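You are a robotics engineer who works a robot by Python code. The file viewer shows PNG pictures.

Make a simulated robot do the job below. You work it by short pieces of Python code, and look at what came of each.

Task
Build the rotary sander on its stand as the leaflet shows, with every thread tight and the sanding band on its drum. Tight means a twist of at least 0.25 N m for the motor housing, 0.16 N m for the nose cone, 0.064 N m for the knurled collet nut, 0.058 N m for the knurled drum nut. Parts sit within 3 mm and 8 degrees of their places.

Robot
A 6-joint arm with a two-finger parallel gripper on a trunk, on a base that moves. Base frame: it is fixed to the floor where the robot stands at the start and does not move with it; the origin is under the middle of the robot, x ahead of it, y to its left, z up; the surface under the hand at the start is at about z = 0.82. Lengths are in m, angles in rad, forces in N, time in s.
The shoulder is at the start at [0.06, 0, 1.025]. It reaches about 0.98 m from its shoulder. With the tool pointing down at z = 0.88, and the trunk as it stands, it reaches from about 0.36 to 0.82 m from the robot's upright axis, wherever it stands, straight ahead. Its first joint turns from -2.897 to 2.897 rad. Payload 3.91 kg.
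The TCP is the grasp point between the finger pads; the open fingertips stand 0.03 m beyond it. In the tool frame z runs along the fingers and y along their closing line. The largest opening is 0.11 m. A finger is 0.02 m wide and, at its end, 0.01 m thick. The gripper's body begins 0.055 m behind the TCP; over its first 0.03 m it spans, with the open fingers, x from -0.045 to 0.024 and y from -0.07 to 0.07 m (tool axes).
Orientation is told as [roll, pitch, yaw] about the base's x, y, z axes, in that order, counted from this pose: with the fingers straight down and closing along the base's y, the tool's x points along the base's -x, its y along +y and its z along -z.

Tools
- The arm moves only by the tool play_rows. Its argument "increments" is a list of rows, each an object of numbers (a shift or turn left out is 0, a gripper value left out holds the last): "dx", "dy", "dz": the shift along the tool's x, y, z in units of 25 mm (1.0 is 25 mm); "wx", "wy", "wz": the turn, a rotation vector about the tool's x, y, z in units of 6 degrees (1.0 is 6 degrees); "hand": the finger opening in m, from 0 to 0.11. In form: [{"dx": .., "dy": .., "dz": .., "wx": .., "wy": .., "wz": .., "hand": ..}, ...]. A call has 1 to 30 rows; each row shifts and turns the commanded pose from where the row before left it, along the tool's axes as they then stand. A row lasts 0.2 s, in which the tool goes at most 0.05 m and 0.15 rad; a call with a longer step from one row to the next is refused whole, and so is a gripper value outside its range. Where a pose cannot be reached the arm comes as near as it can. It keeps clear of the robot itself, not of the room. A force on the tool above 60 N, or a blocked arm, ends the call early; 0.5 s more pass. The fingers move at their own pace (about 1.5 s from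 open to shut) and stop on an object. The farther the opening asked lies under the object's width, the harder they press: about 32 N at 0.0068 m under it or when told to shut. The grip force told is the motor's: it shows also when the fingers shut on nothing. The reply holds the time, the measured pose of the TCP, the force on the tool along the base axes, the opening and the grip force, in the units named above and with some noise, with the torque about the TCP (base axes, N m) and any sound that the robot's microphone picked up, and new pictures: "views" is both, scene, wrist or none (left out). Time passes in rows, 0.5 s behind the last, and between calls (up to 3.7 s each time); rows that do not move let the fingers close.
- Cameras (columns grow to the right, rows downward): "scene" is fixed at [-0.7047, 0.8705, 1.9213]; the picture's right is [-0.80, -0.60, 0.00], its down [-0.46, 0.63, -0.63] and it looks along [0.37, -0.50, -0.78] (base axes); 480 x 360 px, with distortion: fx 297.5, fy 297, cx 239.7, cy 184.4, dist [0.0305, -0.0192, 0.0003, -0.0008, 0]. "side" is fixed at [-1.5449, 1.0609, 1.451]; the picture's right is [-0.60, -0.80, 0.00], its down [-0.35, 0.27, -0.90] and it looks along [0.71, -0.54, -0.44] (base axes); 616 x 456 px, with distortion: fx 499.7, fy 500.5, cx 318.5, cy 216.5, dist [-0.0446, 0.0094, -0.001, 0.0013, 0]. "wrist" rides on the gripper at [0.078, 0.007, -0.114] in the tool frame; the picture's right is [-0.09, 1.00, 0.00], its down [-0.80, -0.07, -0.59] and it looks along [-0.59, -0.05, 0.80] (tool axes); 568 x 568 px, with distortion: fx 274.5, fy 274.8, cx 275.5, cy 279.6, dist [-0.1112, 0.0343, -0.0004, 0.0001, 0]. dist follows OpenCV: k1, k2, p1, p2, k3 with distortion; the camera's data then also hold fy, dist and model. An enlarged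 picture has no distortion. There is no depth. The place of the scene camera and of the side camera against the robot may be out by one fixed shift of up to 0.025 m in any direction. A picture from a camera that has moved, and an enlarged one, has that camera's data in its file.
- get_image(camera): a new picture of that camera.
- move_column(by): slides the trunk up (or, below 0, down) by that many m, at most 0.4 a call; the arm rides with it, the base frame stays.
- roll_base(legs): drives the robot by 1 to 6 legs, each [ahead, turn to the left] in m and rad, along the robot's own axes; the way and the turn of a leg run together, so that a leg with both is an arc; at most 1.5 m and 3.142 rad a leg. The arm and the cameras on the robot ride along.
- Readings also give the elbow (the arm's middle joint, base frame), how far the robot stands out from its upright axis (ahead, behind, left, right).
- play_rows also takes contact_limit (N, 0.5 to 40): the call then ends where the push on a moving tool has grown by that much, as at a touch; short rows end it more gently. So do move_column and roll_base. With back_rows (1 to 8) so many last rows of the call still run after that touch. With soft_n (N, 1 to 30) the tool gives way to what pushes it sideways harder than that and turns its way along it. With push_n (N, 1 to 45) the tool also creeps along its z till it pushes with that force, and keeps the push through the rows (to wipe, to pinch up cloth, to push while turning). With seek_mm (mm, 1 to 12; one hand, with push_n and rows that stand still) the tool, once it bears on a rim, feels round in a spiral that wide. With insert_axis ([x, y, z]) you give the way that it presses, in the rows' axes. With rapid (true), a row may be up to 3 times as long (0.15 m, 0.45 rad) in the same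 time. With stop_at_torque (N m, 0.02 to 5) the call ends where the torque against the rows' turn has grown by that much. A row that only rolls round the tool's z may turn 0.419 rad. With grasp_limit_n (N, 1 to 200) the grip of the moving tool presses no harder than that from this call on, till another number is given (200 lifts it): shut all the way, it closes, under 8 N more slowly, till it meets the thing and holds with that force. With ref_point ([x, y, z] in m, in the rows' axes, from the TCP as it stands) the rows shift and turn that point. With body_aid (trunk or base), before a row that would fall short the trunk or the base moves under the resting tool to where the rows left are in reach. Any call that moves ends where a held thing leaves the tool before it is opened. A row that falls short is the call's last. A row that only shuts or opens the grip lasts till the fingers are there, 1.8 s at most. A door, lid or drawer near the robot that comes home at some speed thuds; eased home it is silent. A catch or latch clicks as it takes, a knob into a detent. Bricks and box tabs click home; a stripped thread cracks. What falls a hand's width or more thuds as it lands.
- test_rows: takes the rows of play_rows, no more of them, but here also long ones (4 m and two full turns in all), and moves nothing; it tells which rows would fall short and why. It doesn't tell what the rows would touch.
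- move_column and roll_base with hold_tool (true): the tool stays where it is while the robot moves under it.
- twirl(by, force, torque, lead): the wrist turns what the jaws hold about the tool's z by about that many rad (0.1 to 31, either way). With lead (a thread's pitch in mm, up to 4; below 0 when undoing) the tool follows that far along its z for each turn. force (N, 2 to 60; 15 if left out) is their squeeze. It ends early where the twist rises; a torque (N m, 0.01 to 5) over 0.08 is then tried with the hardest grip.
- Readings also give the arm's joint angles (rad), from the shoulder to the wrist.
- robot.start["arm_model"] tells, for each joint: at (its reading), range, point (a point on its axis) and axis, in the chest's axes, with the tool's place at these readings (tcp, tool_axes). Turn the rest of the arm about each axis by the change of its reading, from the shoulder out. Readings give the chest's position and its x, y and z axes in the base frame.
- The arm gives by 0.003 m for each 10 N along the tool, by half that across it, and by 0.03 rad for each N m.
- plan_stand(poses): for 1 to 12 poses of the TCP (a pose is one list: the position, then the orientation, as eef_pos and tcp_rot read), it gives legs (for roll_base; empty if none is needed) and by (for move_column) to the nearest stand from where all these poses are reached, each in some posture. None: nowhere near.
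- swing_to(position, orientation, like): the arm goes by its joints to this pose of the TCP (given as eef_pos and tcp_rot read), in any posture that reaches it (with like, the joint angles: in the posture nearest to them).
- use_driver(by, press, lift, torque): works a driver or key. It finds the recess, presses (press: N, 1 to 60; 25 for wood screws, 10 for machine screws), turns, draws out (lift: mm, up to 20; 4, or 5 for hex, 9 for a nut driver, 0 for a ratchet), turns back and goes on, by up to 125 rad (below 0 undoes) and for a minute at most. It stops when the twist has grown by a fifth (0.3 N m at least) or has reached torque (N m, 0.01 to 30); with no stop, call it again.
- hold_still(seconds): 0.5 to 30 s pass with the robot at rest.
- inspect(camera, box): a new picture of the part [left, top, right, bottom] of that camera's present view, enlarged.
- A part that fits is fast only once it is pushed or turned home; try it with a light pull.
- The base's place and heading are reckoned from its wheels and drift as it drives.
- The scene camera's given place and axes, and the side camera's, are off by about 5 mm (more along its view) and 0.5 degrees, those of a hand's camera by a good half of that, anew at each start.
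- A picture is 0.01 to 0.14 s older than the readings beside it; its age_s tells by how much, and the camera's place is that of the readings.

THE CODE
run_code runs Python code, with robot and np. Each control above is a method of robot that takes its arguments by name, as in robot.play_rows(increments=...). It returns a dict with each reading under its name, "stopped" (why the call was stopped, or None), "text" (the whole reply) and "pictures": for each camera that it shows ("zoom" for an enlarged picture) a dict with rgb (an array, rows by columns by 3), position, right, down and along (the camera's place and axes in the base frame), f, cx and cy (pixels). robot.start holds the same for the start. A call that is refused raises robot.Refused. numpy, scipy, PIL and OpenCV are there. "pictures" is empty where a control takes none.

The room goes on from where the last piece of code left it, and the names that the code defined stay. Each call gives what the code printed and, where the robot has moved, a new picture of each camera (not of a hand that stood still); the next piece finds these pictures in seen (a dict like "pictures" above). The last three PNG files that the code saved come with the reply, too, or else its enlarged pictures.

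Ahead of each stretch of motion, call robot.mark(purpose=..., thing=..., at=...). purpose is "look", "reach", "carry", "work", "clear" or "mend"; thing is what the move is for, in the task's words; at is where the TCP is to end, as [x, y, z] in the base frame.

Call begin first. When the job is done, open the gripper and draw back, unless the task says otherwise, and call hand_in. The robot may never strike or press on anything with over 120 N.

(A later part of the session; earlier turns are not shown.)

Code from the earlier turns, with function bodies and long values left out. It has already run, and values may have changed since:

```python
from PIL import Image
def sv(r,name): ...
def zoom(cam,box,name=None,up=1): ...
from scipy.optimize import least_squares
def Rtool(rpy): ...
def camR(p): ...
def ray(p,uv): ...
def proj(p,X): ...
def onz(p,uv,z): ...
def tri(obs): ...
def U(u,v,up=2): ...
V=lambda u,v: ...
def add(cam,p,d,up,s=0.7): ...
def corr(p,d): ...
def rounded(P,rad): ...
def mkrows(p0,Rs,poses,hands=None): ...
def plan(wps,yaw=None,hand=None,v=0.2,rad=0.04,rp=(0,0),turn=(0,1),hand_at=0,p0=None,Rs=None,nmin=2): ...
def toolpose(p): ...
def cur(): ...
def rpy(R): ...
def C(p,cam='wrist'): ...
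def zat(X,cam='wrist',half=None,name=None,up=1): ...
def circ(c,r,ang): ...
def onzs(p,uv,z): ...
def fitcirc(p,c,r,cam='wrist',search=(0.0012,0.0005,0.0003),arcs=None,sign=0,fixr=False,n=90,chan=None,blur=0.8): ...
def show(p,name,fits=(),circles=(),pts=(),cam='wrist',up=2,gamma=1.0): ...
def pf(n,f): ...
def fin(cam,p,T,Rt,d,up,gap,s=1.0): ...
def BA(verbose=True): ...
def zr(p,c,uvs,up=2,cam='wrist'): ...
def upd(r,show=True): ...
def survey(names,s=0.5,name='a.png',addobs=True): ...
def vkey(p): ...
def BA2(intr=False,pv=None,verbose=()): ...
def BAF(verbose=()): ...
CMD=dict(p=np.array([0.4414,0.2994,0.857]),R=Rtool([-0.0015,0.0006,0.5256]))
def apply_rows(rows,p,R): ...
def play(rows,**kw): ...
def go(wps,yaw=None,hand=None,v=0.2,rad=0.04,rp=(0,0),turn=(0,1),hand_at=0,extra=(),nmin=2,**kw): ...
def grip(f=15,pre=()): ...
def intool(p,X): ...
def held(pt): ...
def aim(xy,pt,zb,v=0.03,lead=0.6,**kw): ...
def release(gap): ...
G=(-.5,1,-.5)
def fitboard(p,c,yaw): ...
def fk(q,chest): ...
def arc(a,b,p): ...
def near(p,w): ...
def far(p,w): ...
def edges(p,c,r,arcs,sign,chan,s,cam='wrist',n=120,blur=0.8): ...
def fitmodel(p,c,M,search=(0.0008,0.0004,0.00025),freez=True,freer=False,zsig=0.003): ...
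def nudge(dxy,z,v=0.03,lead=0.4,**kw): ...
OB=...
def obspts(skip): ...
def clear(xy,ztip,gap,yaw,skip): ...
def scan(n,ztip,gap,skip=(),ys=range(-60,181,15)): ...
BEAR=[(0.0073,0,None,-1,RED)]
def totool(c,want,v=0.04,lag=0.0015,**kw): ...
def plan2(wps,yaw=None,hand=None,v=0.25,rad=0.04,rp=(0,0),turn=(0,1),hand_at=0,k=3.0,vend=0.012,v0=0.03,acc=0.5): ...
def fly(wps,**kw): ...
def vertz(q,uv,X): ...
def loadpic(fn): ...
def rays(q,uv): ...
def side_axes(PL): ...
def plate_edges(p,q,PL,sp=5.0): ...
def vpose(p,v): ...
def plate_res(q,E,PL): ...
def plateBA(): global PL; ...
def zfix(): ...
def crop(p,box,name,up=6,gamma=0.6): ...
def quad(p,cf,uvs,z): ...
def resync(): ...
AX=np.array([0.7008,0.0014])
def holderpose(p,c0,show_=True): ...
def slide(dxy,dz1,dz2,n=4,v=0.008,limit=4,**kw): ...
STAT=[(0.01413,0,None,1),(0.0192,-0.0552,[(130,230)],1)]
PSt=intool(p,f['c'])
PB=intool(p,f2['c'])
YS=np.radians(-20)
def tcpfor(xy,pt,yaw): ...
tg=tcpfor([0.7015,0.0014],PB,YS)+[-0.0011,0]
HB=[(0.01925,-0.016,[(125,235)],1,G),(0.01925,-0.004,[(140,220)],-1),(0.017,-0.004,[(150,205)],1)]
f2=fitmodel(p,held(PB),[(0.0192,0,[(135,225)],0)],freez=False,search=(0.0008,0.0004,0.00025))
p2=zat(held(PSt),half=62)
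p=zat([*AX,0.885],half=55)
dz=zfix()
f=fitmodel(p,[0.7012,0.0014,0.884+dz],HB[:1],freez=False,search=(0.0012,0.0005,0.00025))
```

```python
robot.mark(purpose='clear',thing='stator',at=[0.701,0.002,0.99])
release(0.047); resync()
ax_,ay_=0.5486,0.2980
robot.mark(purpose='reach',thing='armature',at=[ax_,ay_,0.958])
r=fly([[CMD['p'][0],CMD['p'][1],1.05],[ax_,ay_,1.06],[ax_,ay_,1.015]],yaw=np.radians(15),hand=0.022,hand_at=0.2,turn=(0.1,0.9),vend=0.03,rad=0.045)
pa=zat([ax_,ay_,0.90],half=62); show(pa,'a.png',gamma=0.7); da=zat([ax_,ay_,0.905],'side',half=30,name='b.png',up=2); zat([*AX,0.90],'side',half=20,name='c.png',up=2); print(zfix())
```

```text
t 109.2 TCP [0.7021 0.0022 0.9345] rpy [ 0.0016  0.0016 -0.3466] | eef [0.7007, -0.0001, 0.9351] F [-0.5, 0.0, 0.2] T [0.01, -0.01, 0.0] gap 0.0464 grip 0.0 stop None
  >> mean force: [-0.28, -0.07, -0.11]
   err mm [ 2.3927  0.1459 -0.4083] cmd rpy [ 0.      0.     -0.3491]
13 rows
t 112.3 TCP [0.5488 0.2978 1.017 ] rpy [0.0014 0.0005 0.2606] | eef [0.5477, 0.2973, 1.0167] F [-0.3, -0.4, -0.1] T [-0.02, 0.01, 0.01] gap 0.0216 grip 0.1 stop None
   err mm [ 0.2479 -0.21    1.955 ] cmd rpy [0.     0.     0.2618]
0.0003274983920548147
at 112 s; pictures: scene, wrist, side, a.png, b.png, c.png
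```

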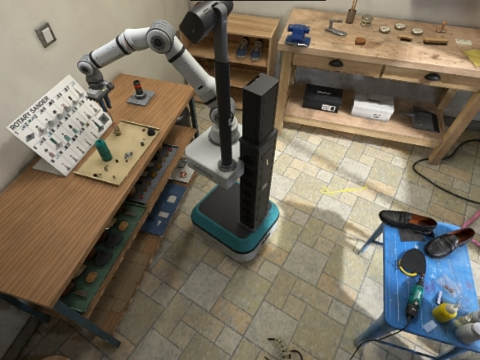

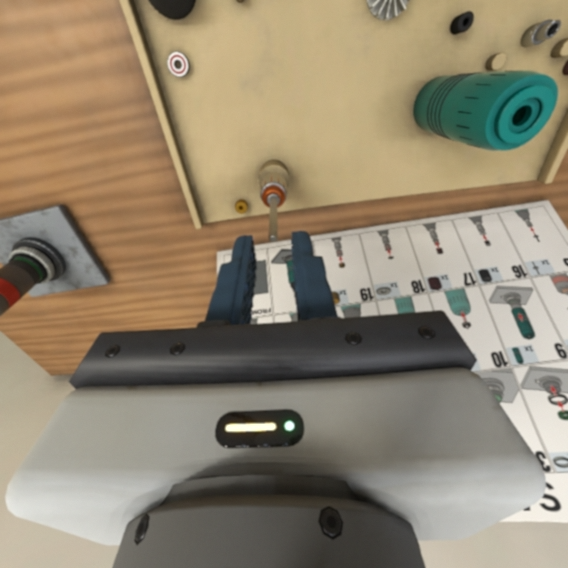

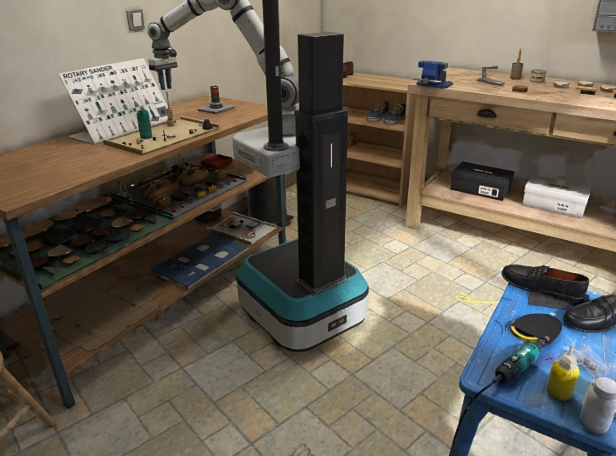

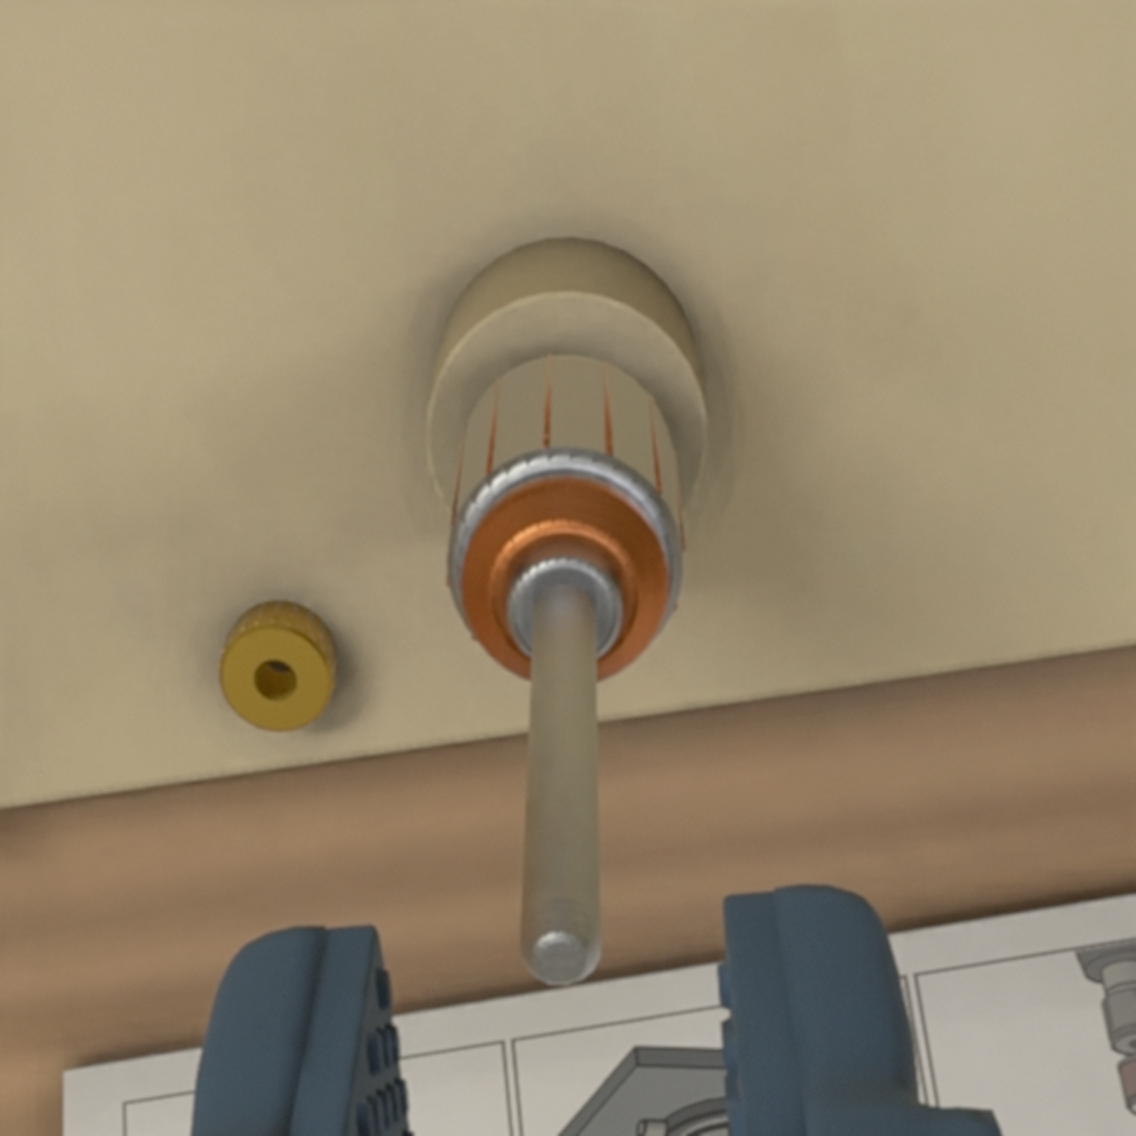

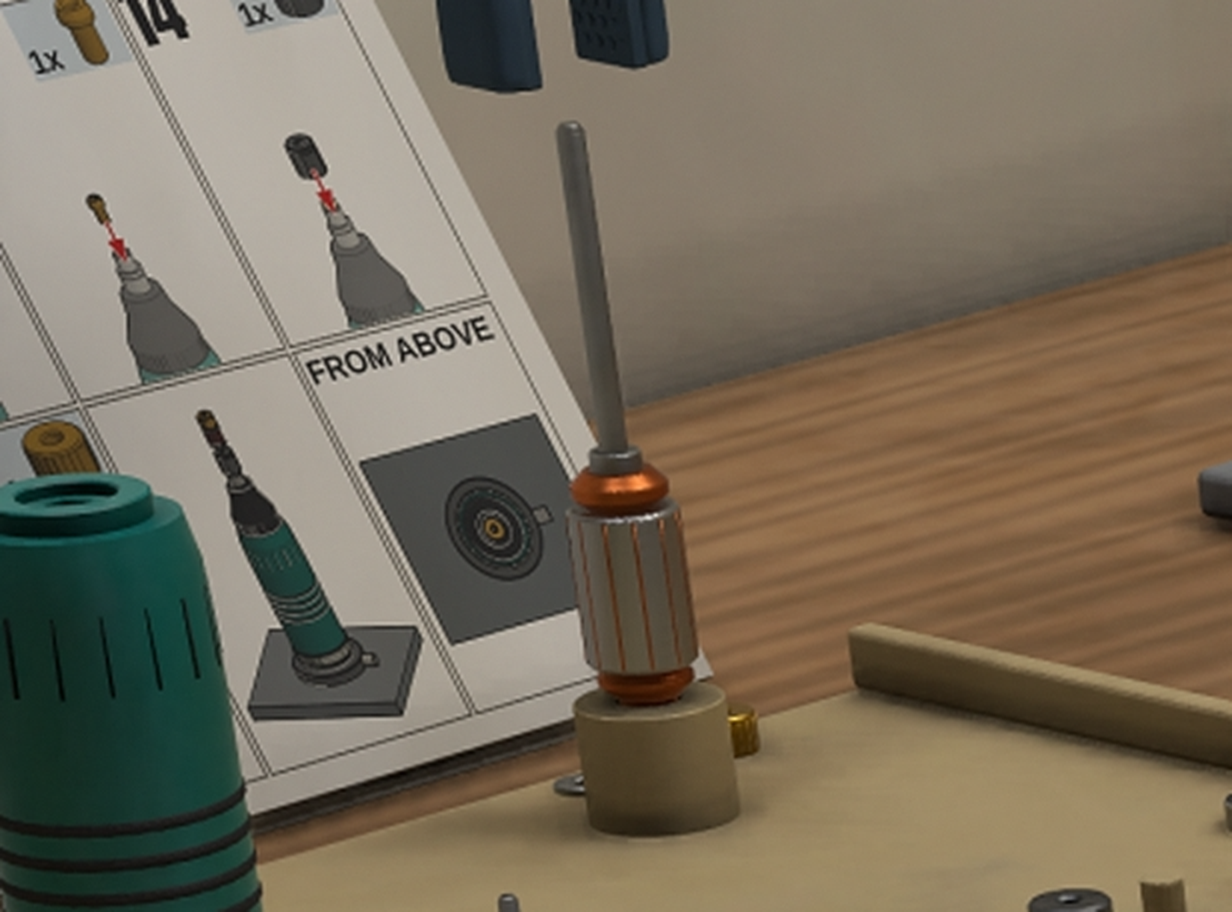

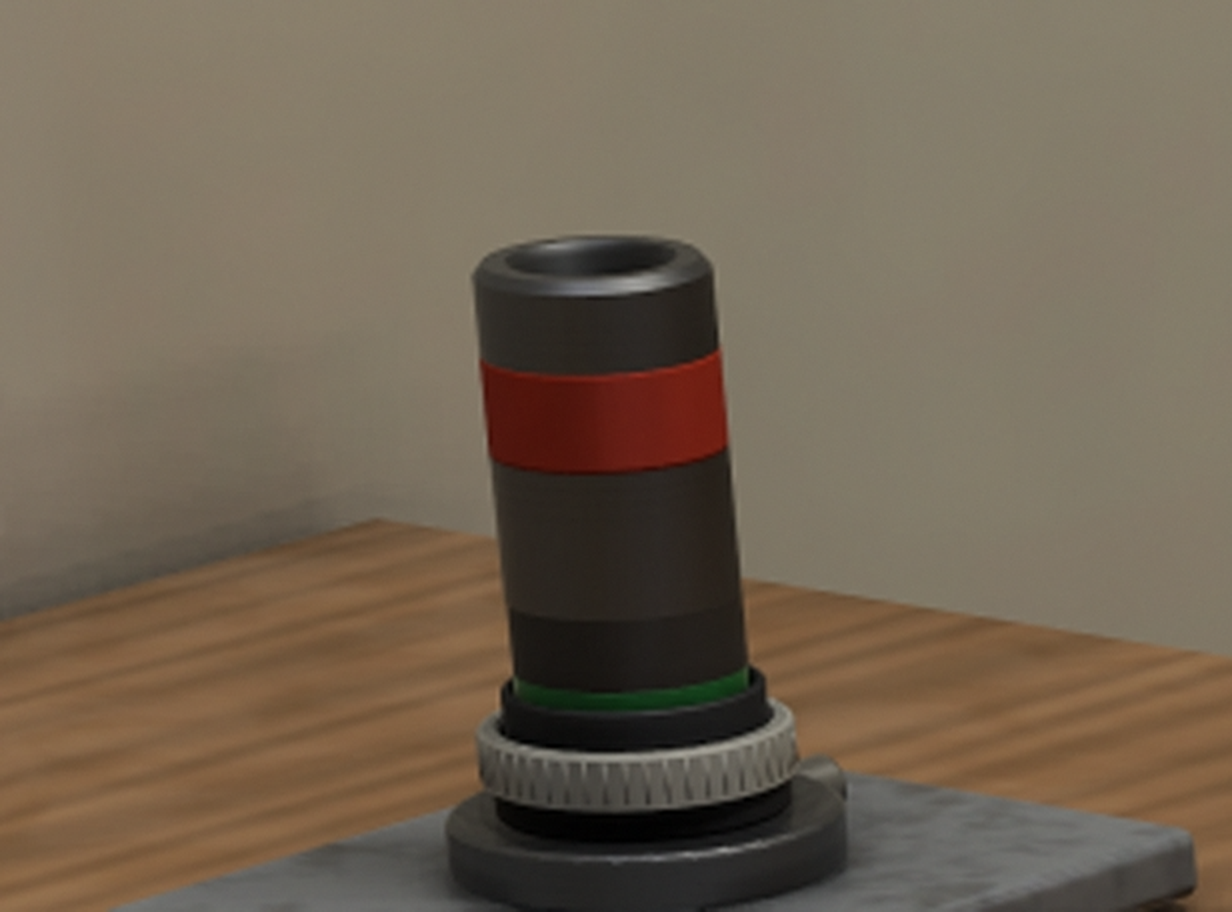

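```python
dz=zfix(); q=C(pa); qs=C(da,'side')
tip=onz(q,U(560,956),0.9755+dz); print('tip',tip, tri([(q,U(560,956)),(qs,U(569,123))]))
f=fitmodel(pa,[0.5486,0.298,0.827+dz],[(0.0162,0,[(120,240)],1),(0.0162,0.025,[(70,290)],0)],freez=False,freer=True,search=(0.0015,0.0006,0.0003))
for nm,uv in[('tip',(569,123)),('collar top',(614,453)),('lam top',(624,511)),('lam bottom',(641,668)),('holder top',(648,700)),('holder base',(663,817))]: print(nm,vertz(qs,U(*uv),tip))
print('holder top',zr(pa,tip,[(427,430),(455,345),(510,303),(567,291),(630,305),(680,347),(707,425)]))
print('lam bottom',zr(pa,tip,[(470,420),(497,381),(550,355),(604,362),(651,395)]))
print('lam top',zr(pa,tip,[(449,560),(470,497),(520,457),(565,448),(620,462),(660,497),(682,565)]))
add('wrist',pa,dict(dnut=(276,679),arm=(560,956)),2,1.0)
l1=zoom('wrist',[400,200,560,360]); Image.fromarray(l1['rgb'][::-1,::-1]).resize((1136,1136),Image.LANCZOS).save('a.png')
l2=zoom('wrist',[305,210,425,330]); Image.fromarray(l2['rgb'][::-1,::-1]).resize((1136,1136),Image.LANCZOS).save('b.png')
```

```text
tip [0.5485 0.2975 0.9758] (array([0.5485, 0.2975, 0.976 ]), [np.float64(0.1), np.float64(0.1)])
fit [0.5487 0.2976 0.8273] tool [ 0.0001 -0.0004  0.1896] mad 0.020 frac [np.float64(1.0), np.float64(0.92)] ('d', array([32.1468, 32.0713]))
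tip 0.9759835058737314
collar top 0.9061508088735494
lam top 0.8936302595721843
lam bottom 0.8595762880354768
holder top 0.8525153606044442
holder base 0.8267093954567681
holder top (array([1.132 , 0.0832]), array([0., 0., 0., 0., 0., 0., 0.]))
lam bottom (array([1.132 , 0.0832]), array([0., 0., 0., 0., 0.]))
lam top (array([1.132 , 0.0832]), array([0., 0., 0., 0., 0., 0., 0.]))
at 112 s; pictures: a.png, b.png
```

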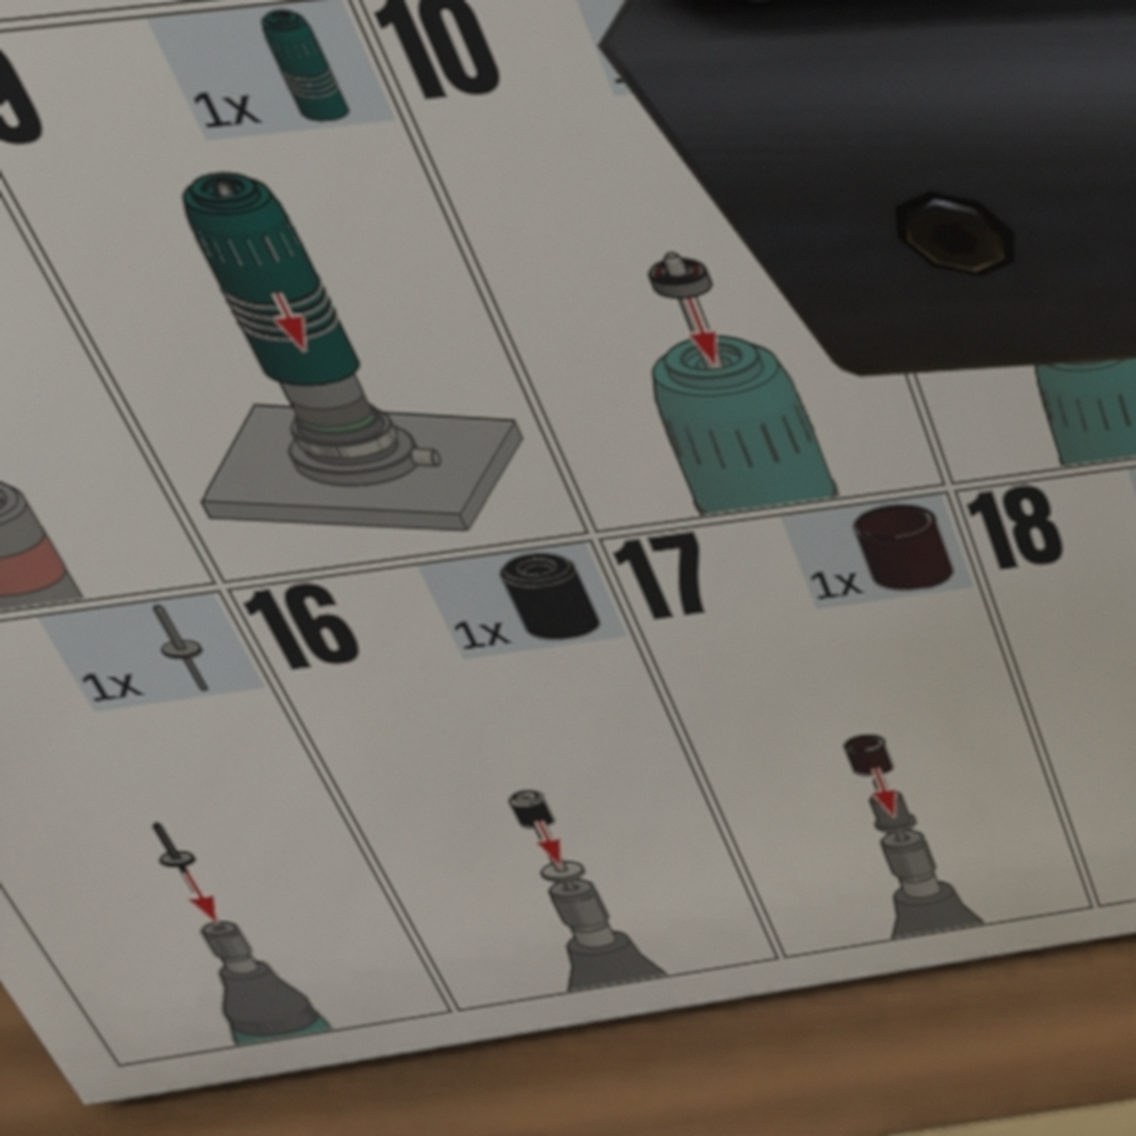

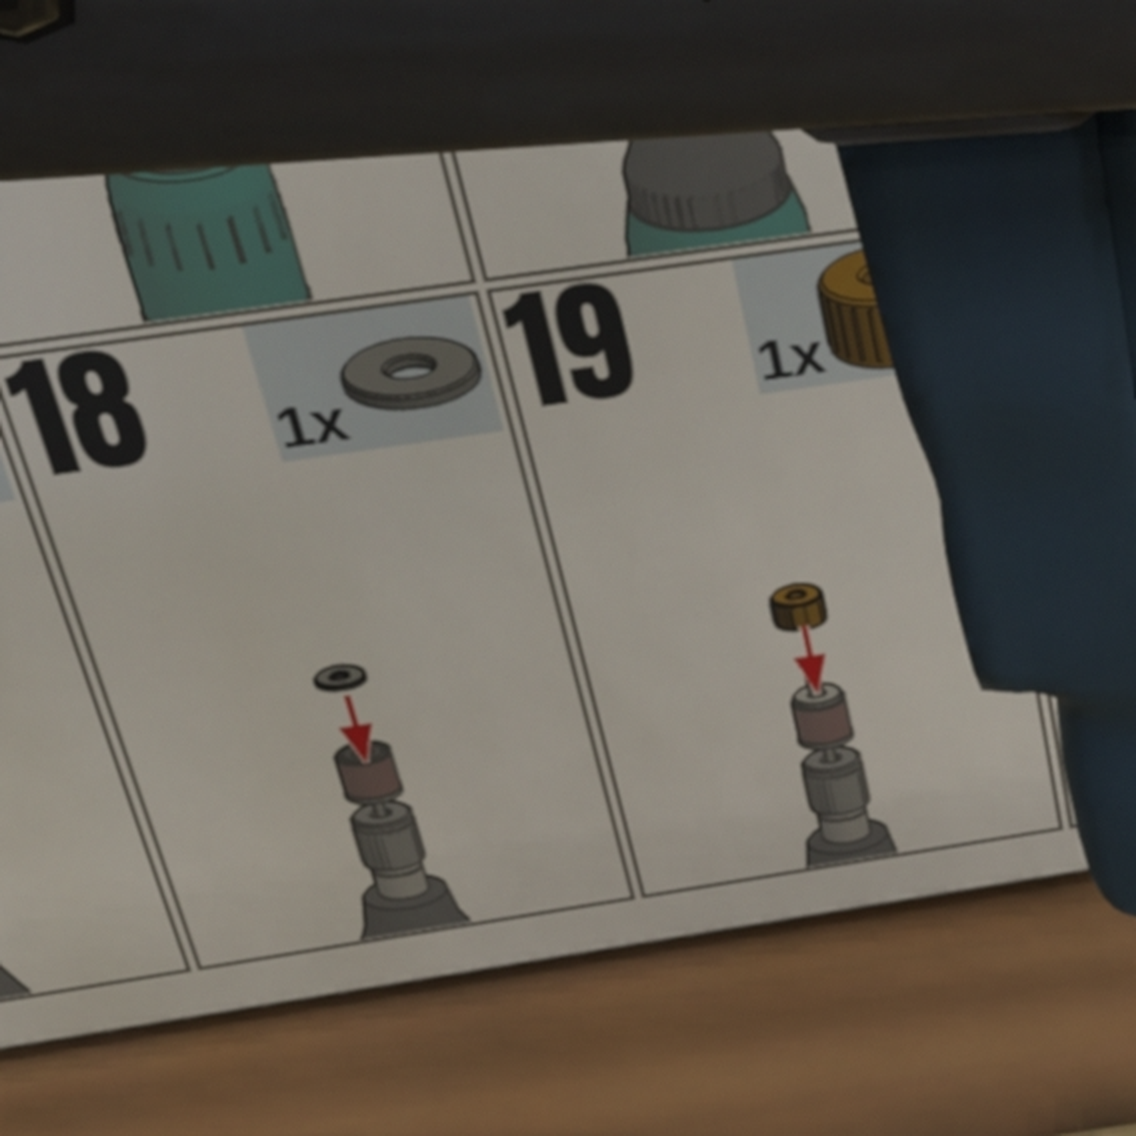

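```python
r=totool(np.array([0.5486,0.2976,0.976]),[0,0,-0.020],lag=0.0012,v=0.07)
p=zat([ax_,ay_,0.90],half=62); q=C(p); dz=zfix()
f=fitmodel(p,[0.5486,0.298,0.827+dz],[(0.01607,0,[(120,240)],1),(0.01603,0.025,[(100,260)],0)],freez=False,search=(0.002,0.0006,0.0003)); show(p,'a.png',[f],gamma=0.7);
```

```text
move mm [ -0.264  -0.165 -60.955]
t 114.0 TCP [0.5494 0.2977 0.9569] rpy [-0.0002 -0.0002  0.2605] | eef [0.5501, 0.2956, 0.9571] F [-0.1, 0.0, 0.2] T [-0.02, -0.03, 0.0] gap 0.0216 grip 0.1 stop None
   err mm [ 1.0296 -0.1164  2.1143] cmd rpy [0.     0.     0.2618]
fit [0.5481 0.2975 0.8271] tool [0.0013 0.0002 0.1298] mad 0.016 frac [np.float64(1.0), np.float64(1.0)]
at 114 s; pictures: scene, wrist, side, a.png
```

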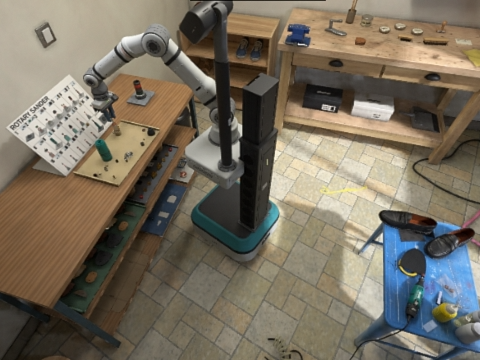

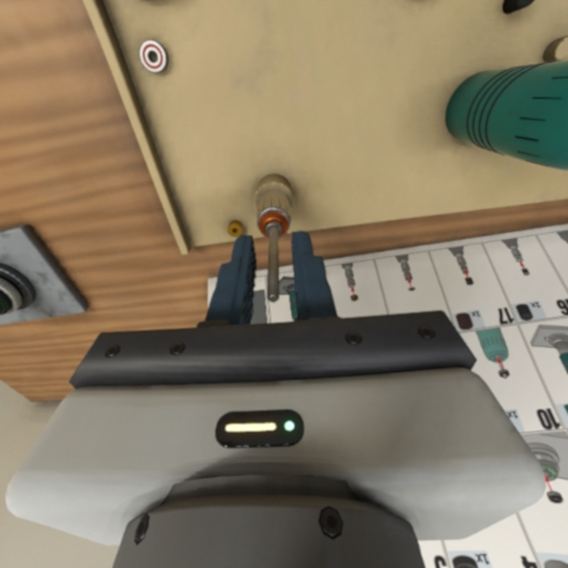

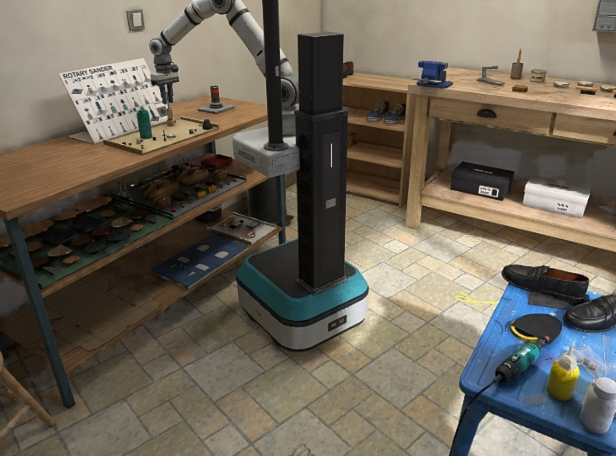

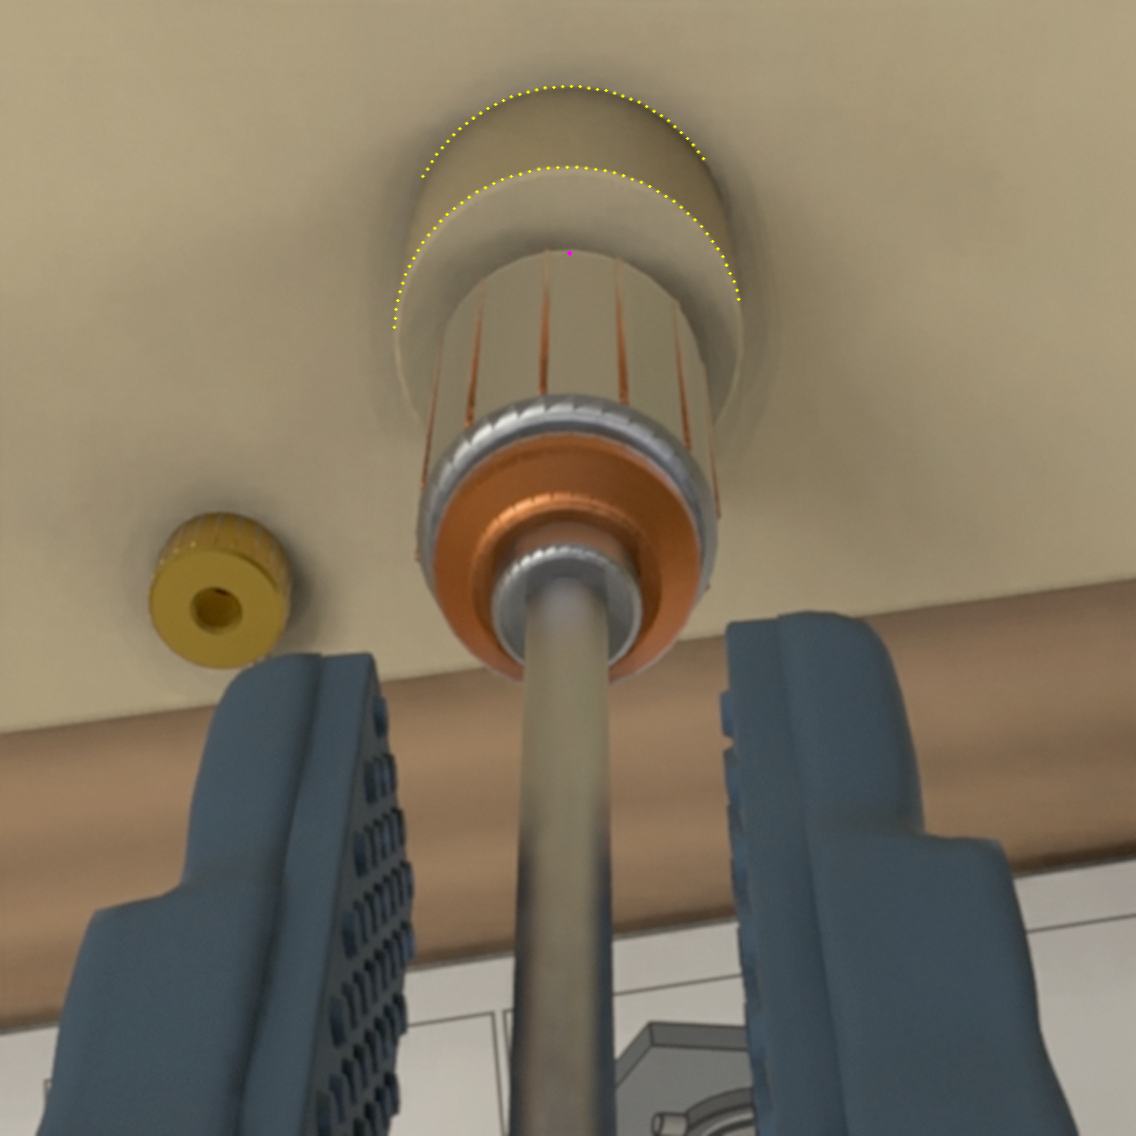

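```python
c0=f['c'].copy()
def zr(p,c,uvs,z0=None,up=2,cam='wrist'):
    q=C(p,cam); f=lambda x:[np.hypot(*(onz(q,U(*uv,up),x[0])[:2]-c[:2]))-x[1] for uv in uvs]
    s=least_squares(f,[c[2]-0.01 if z0 is None else z0,0.01],x_scale=1e-3); return s.x,np.round(s.fun*1000,2)
print('lam top',zr(p,c0,[(417,530),(440,460),(490,415),(565,393),(640,413),(695,462),(718,540)],0.89))
print('collar',zr(p,c0,[(491,610),(505,572),(540,549),(566,545),(600,551),(630,577),(642,612)],0.905))
ARM=[(0.012,0.0326,[(135,225)],0),(0.012,0.0655,[(100,260)],0)]
fa_=fitmodel(p,c0,ARM,freez=False,freer=True,search=(0.0005,0.00025)); ARM=[(r_,)+m[1:] for r_,m in zip(fa_['r'],ARM)]
r=grip(25)
p=zat([ax_,ay_,0.90],half=62); c0=held(intool(p,c0))
f1=fitmodel(p,c0,ARM[:1],freez=False,search=(0.0012,0.0005,0.00025)); f2=fitmodel(p,c0,ARM[1:],freez=False,search=(0.0012,0.0005,0.00025)); show(p,'a.png',[f1,f2],gamma=0.7,up=1); print(zfix())
```

```text
lam top (array([0.894 , 0.0118]), array([-0.11, -0.12, -0.11,  0.13,  0.01,  0.05,  0.15]))
collar (array([0.9069, 0.0056]), array([-0.12, -0.04, -0.06, -0.04,  0.1 ,  0.06,  0.1 ]))
fit [0.5486 0.2979 0.8271] tool [0.0007 0.0004 0.1298] mad 0.059 frac [np.float64(0.4), np.float64(0.48)] ('d', array([24.9196, 24.2974]))
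t 115.1 TCP [0.5492 0.2973 0.9575] rpy [ 0.0007 -0.001   0.2602] | eef [0.548, 0.2953, 0.9571] F [0.8, -0.8, 0.6] T [0.02, -0.01, 0.02] gap 0.0056 grip 24.2 stop None
  >> mean force: [0.41, 0.07, 0.23]
   err mm [ 0.9009 -0.5064  2.6756] cmd rpy [0.     0.     0.2618]
fit [0.5494 0.2973 0.8271] tool [-0.     -0.0001  0.1304] mad 0.032 frac [np.float64(0.93)] 
fit [0.549  0.2971 0.8271] tool [ 0.0004 -0.0002  0.1304] mad 0.042 frac [np.float64(0.89)] 
0.00038779532133309536
at 115 s; pictures: scene, wrist, side, a.png
```

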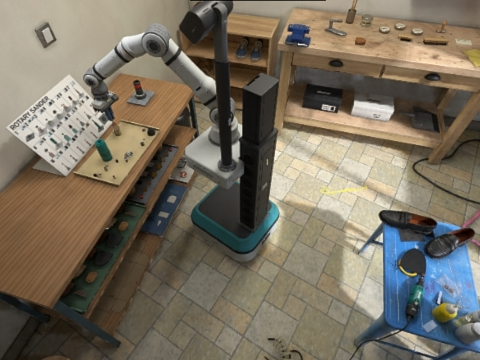

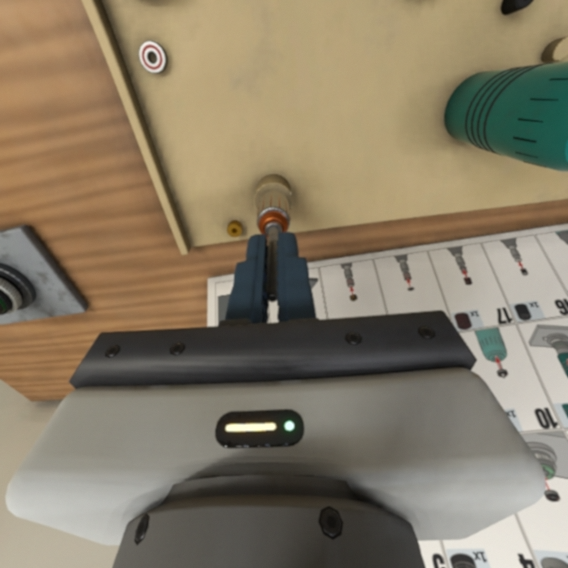

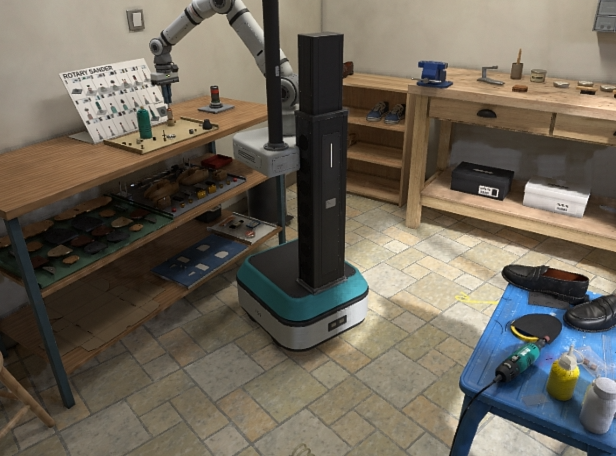

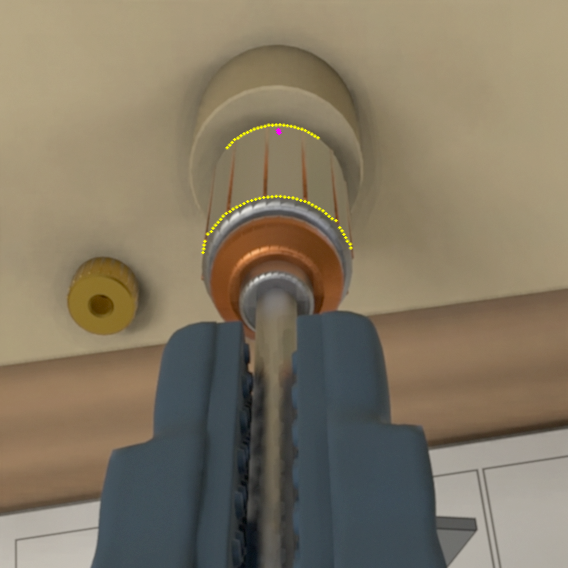

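```python
q=C(pa); c_=np.array([0.5487,0.2976]); 
print('r lam bottom',[round(1000*np.linalg.norm(onz(q,U(*uv),0.8599)[:2]-c_),2) for uv in[(497,381),(550,355),(604,362),(651,395)]])
OB.pop('arm'); PB=np.array([0.0008,0,0.1302])
tg=tcpfor([0.7012,0.0016],PB,YS)+[-0.001,0]
robot.mark(purpose='carry',thing='armature',at=[*tg,0.995])
r=fly([[CMD['p'][0],CMD['p'][1],1.095],[*tg,1.095],[*tg,1.041]],yaw=YS,turn=(0.25,0.85),vend=0.01,rad=0.025,v0=0.015,acc=0.15)
p=zat([*AX,0.955],half=55); show(p,'a.png',gamma=0.6); ds=zat([*AX,0.96],'side',half=24,name='b.png',up=2); print(held(PB),zfix())
```

```text
r lam bottom [np.float64(11.41), np.float64(11.44), np.float64(11.35), np.float64(11.69)]
18 rows
t 119.1 TCP [0.7015 0.0023 1.0425] rpy [-0.0015  0.0003 -0.3515] | eef [0.6998, 0.0003, 1.0417] F [-0.4, 0.0, -1.4] T [-0.03, 0.01, 0.03] gap 0.0056 grip 24.0 stop None
   err mm [0.5193 1.0009 1.4896] cmd rpy [ 0.      0.     -0.3491]
[0.7006 0.0024 0.9123] 0.0005947997413866535
at 119 s; pictures: scene, wrist, side, a.png, b.png
```

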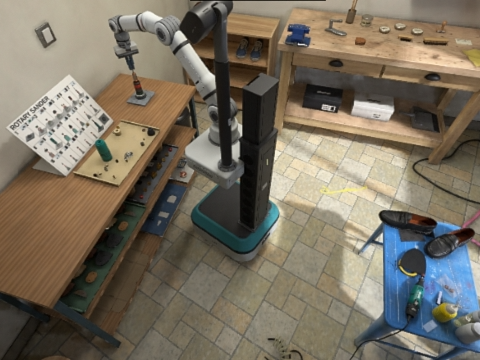

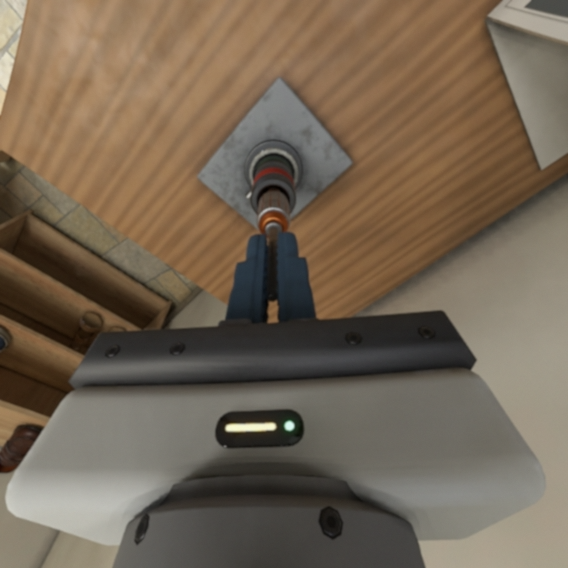

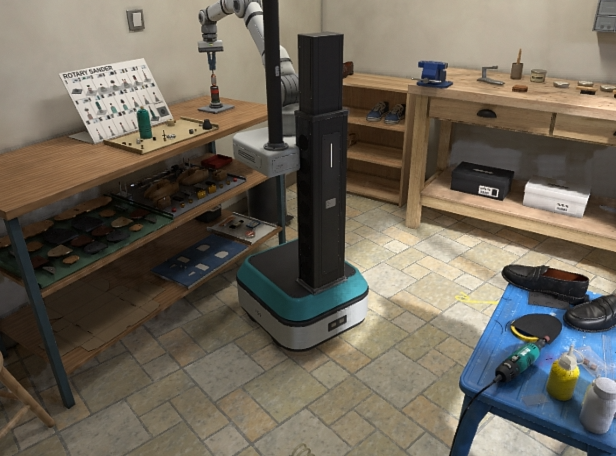

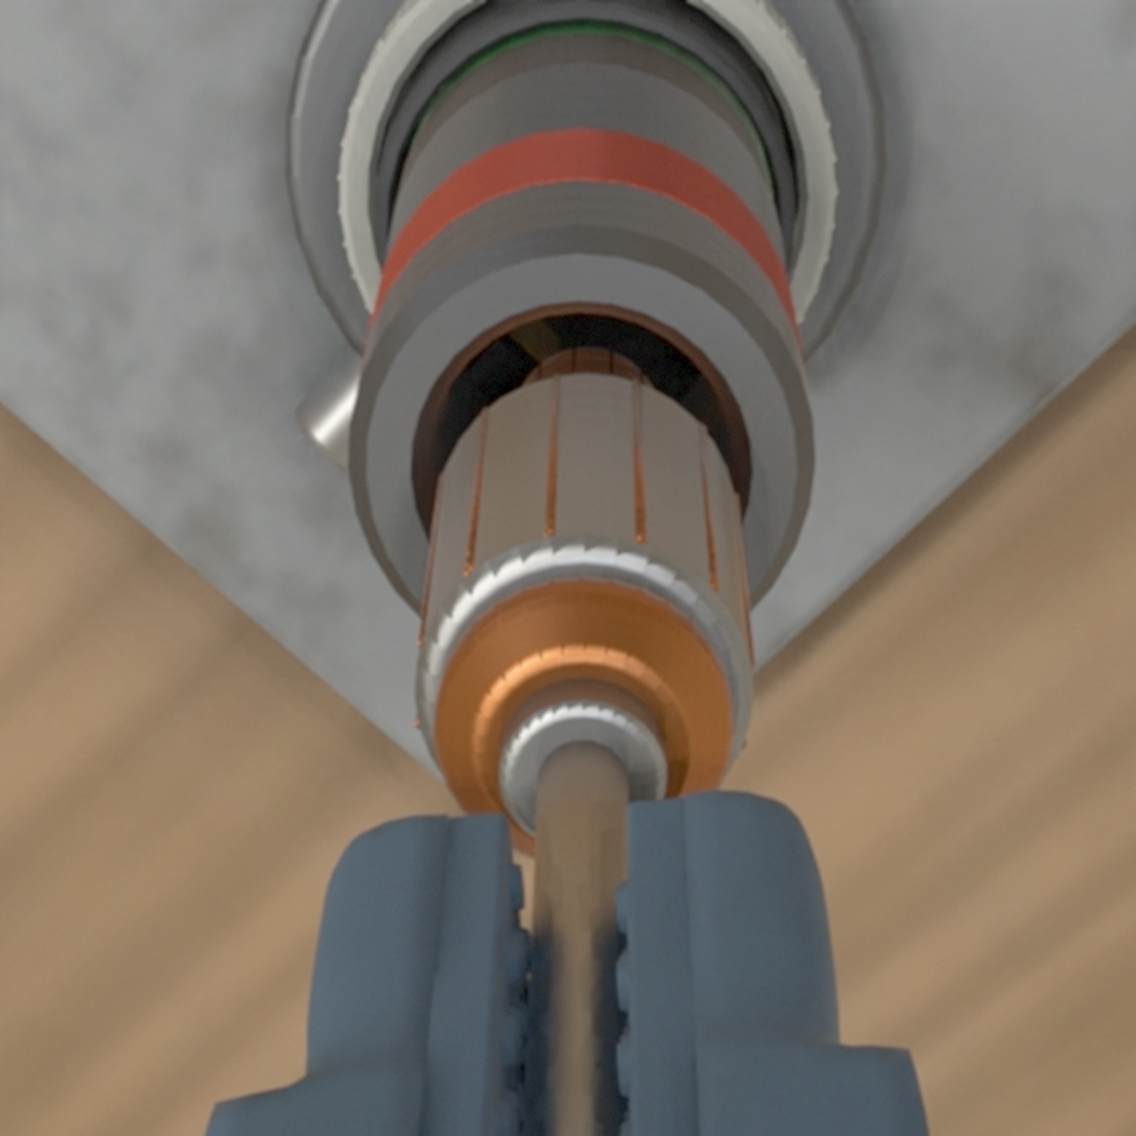

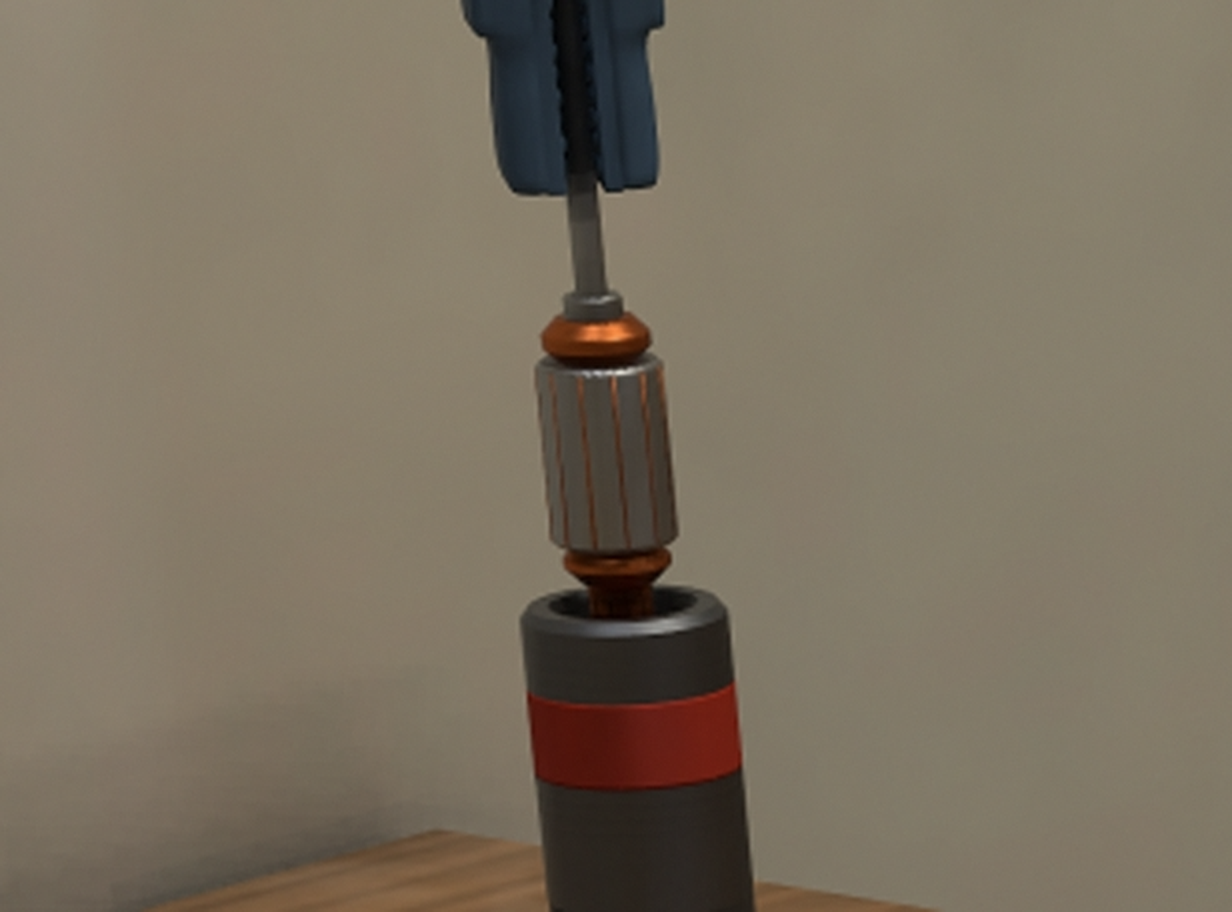

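```python
print(STAT,BEAR,PB,AX)
p=zat(np.array([0.7012,0.0016,0.935]),half=60,name='a.png',up=2)
ps=zat(np.array([0.7012,0.0016,0.95]),'side',half=60,name='b.png',up=2)
```

```text
[(0.01413, 0, None, 1), (0.0192, -0.0552, [(130, 230)], 1)] [(0.0073, 0, None, -1, (1, -0.5, -0.5))] [0.0008 0.     0.1302] [0.7008 0.0014]
at 119 s; pictures: a.png, b.png
```

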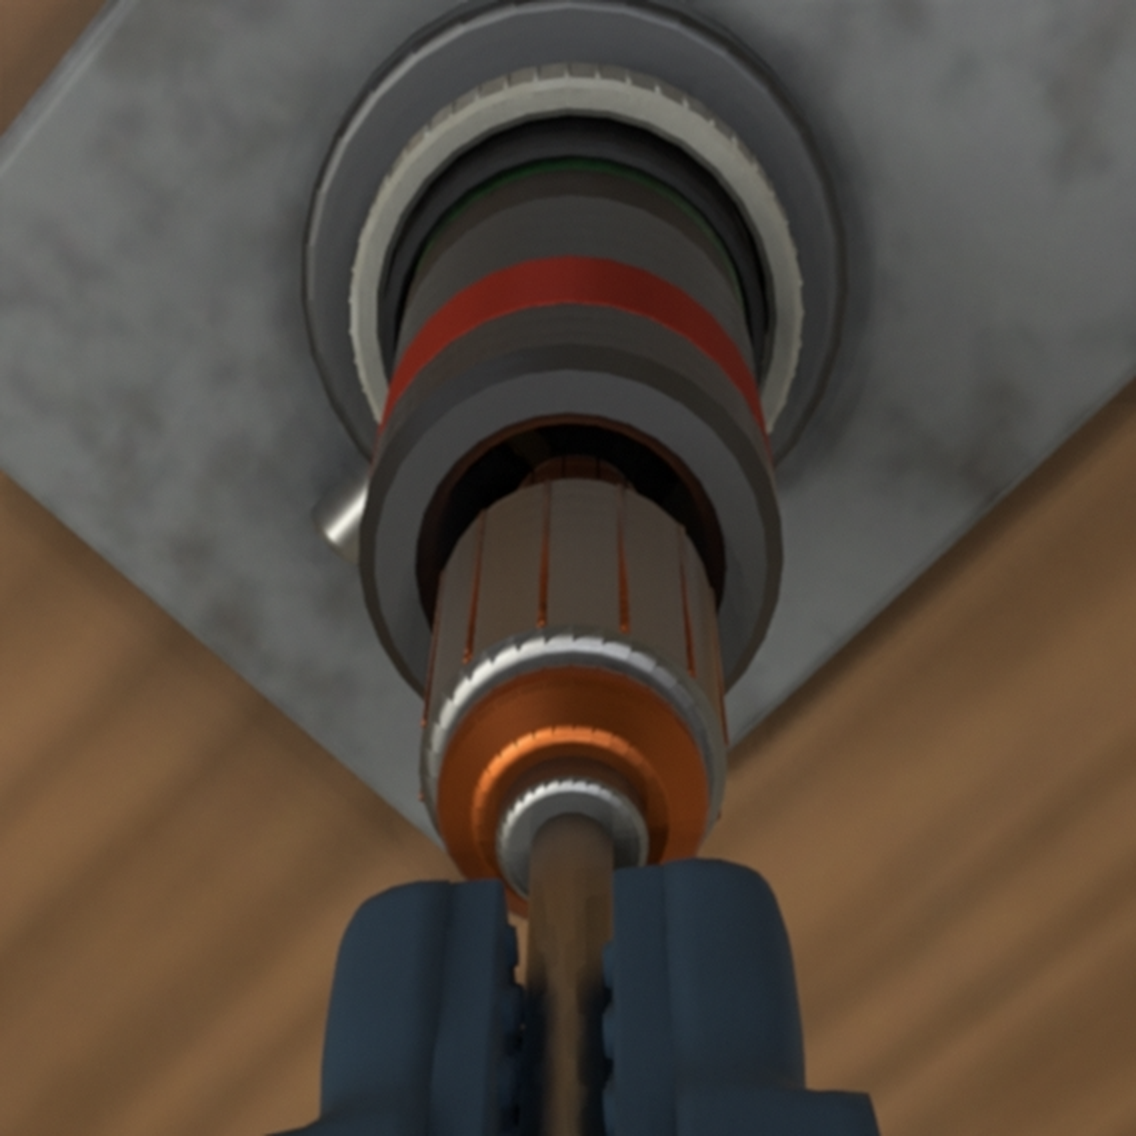

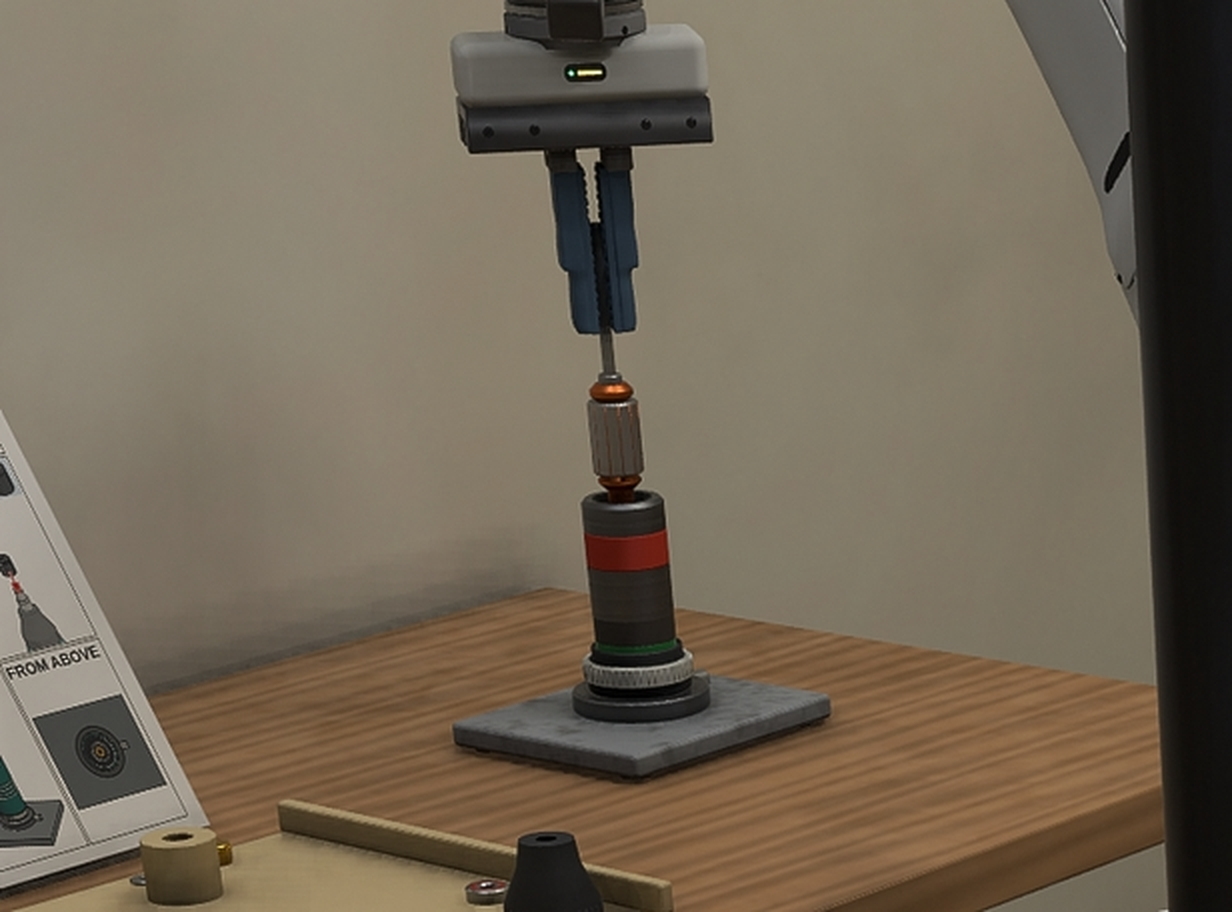

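```python
p=zat(np.array([0.7012,0.0016,0.935]),half=48)
f=fitmodel(p,[0.7012,0.0016,0.935+zfix()],[(0.01413,0,[(100,260)],1),(0.0192,-0.0552,[(130,230)],1)],freez=False)
print(held(PB), held([0.0006,0,0.0976]), zfix())
show(p,'a.png',fits=[f],circles=[(held([0.0006,0,0.0976]),0.0117),(held([0.0004,0,0.0976-0.034]),0.0117)])
```

```text
fit [0.7011 0.0017 0.9356] tool [ 0.0001 -0.0005  0.1069] mad 0.111 frac [np.float64(0.52), np.float64(0.82)] 
[0.7006 0.0024 0.9123] [0.7008 0.0024 0.9449] 0.0005947997413866535
at 119 s; pictures: a.png
```

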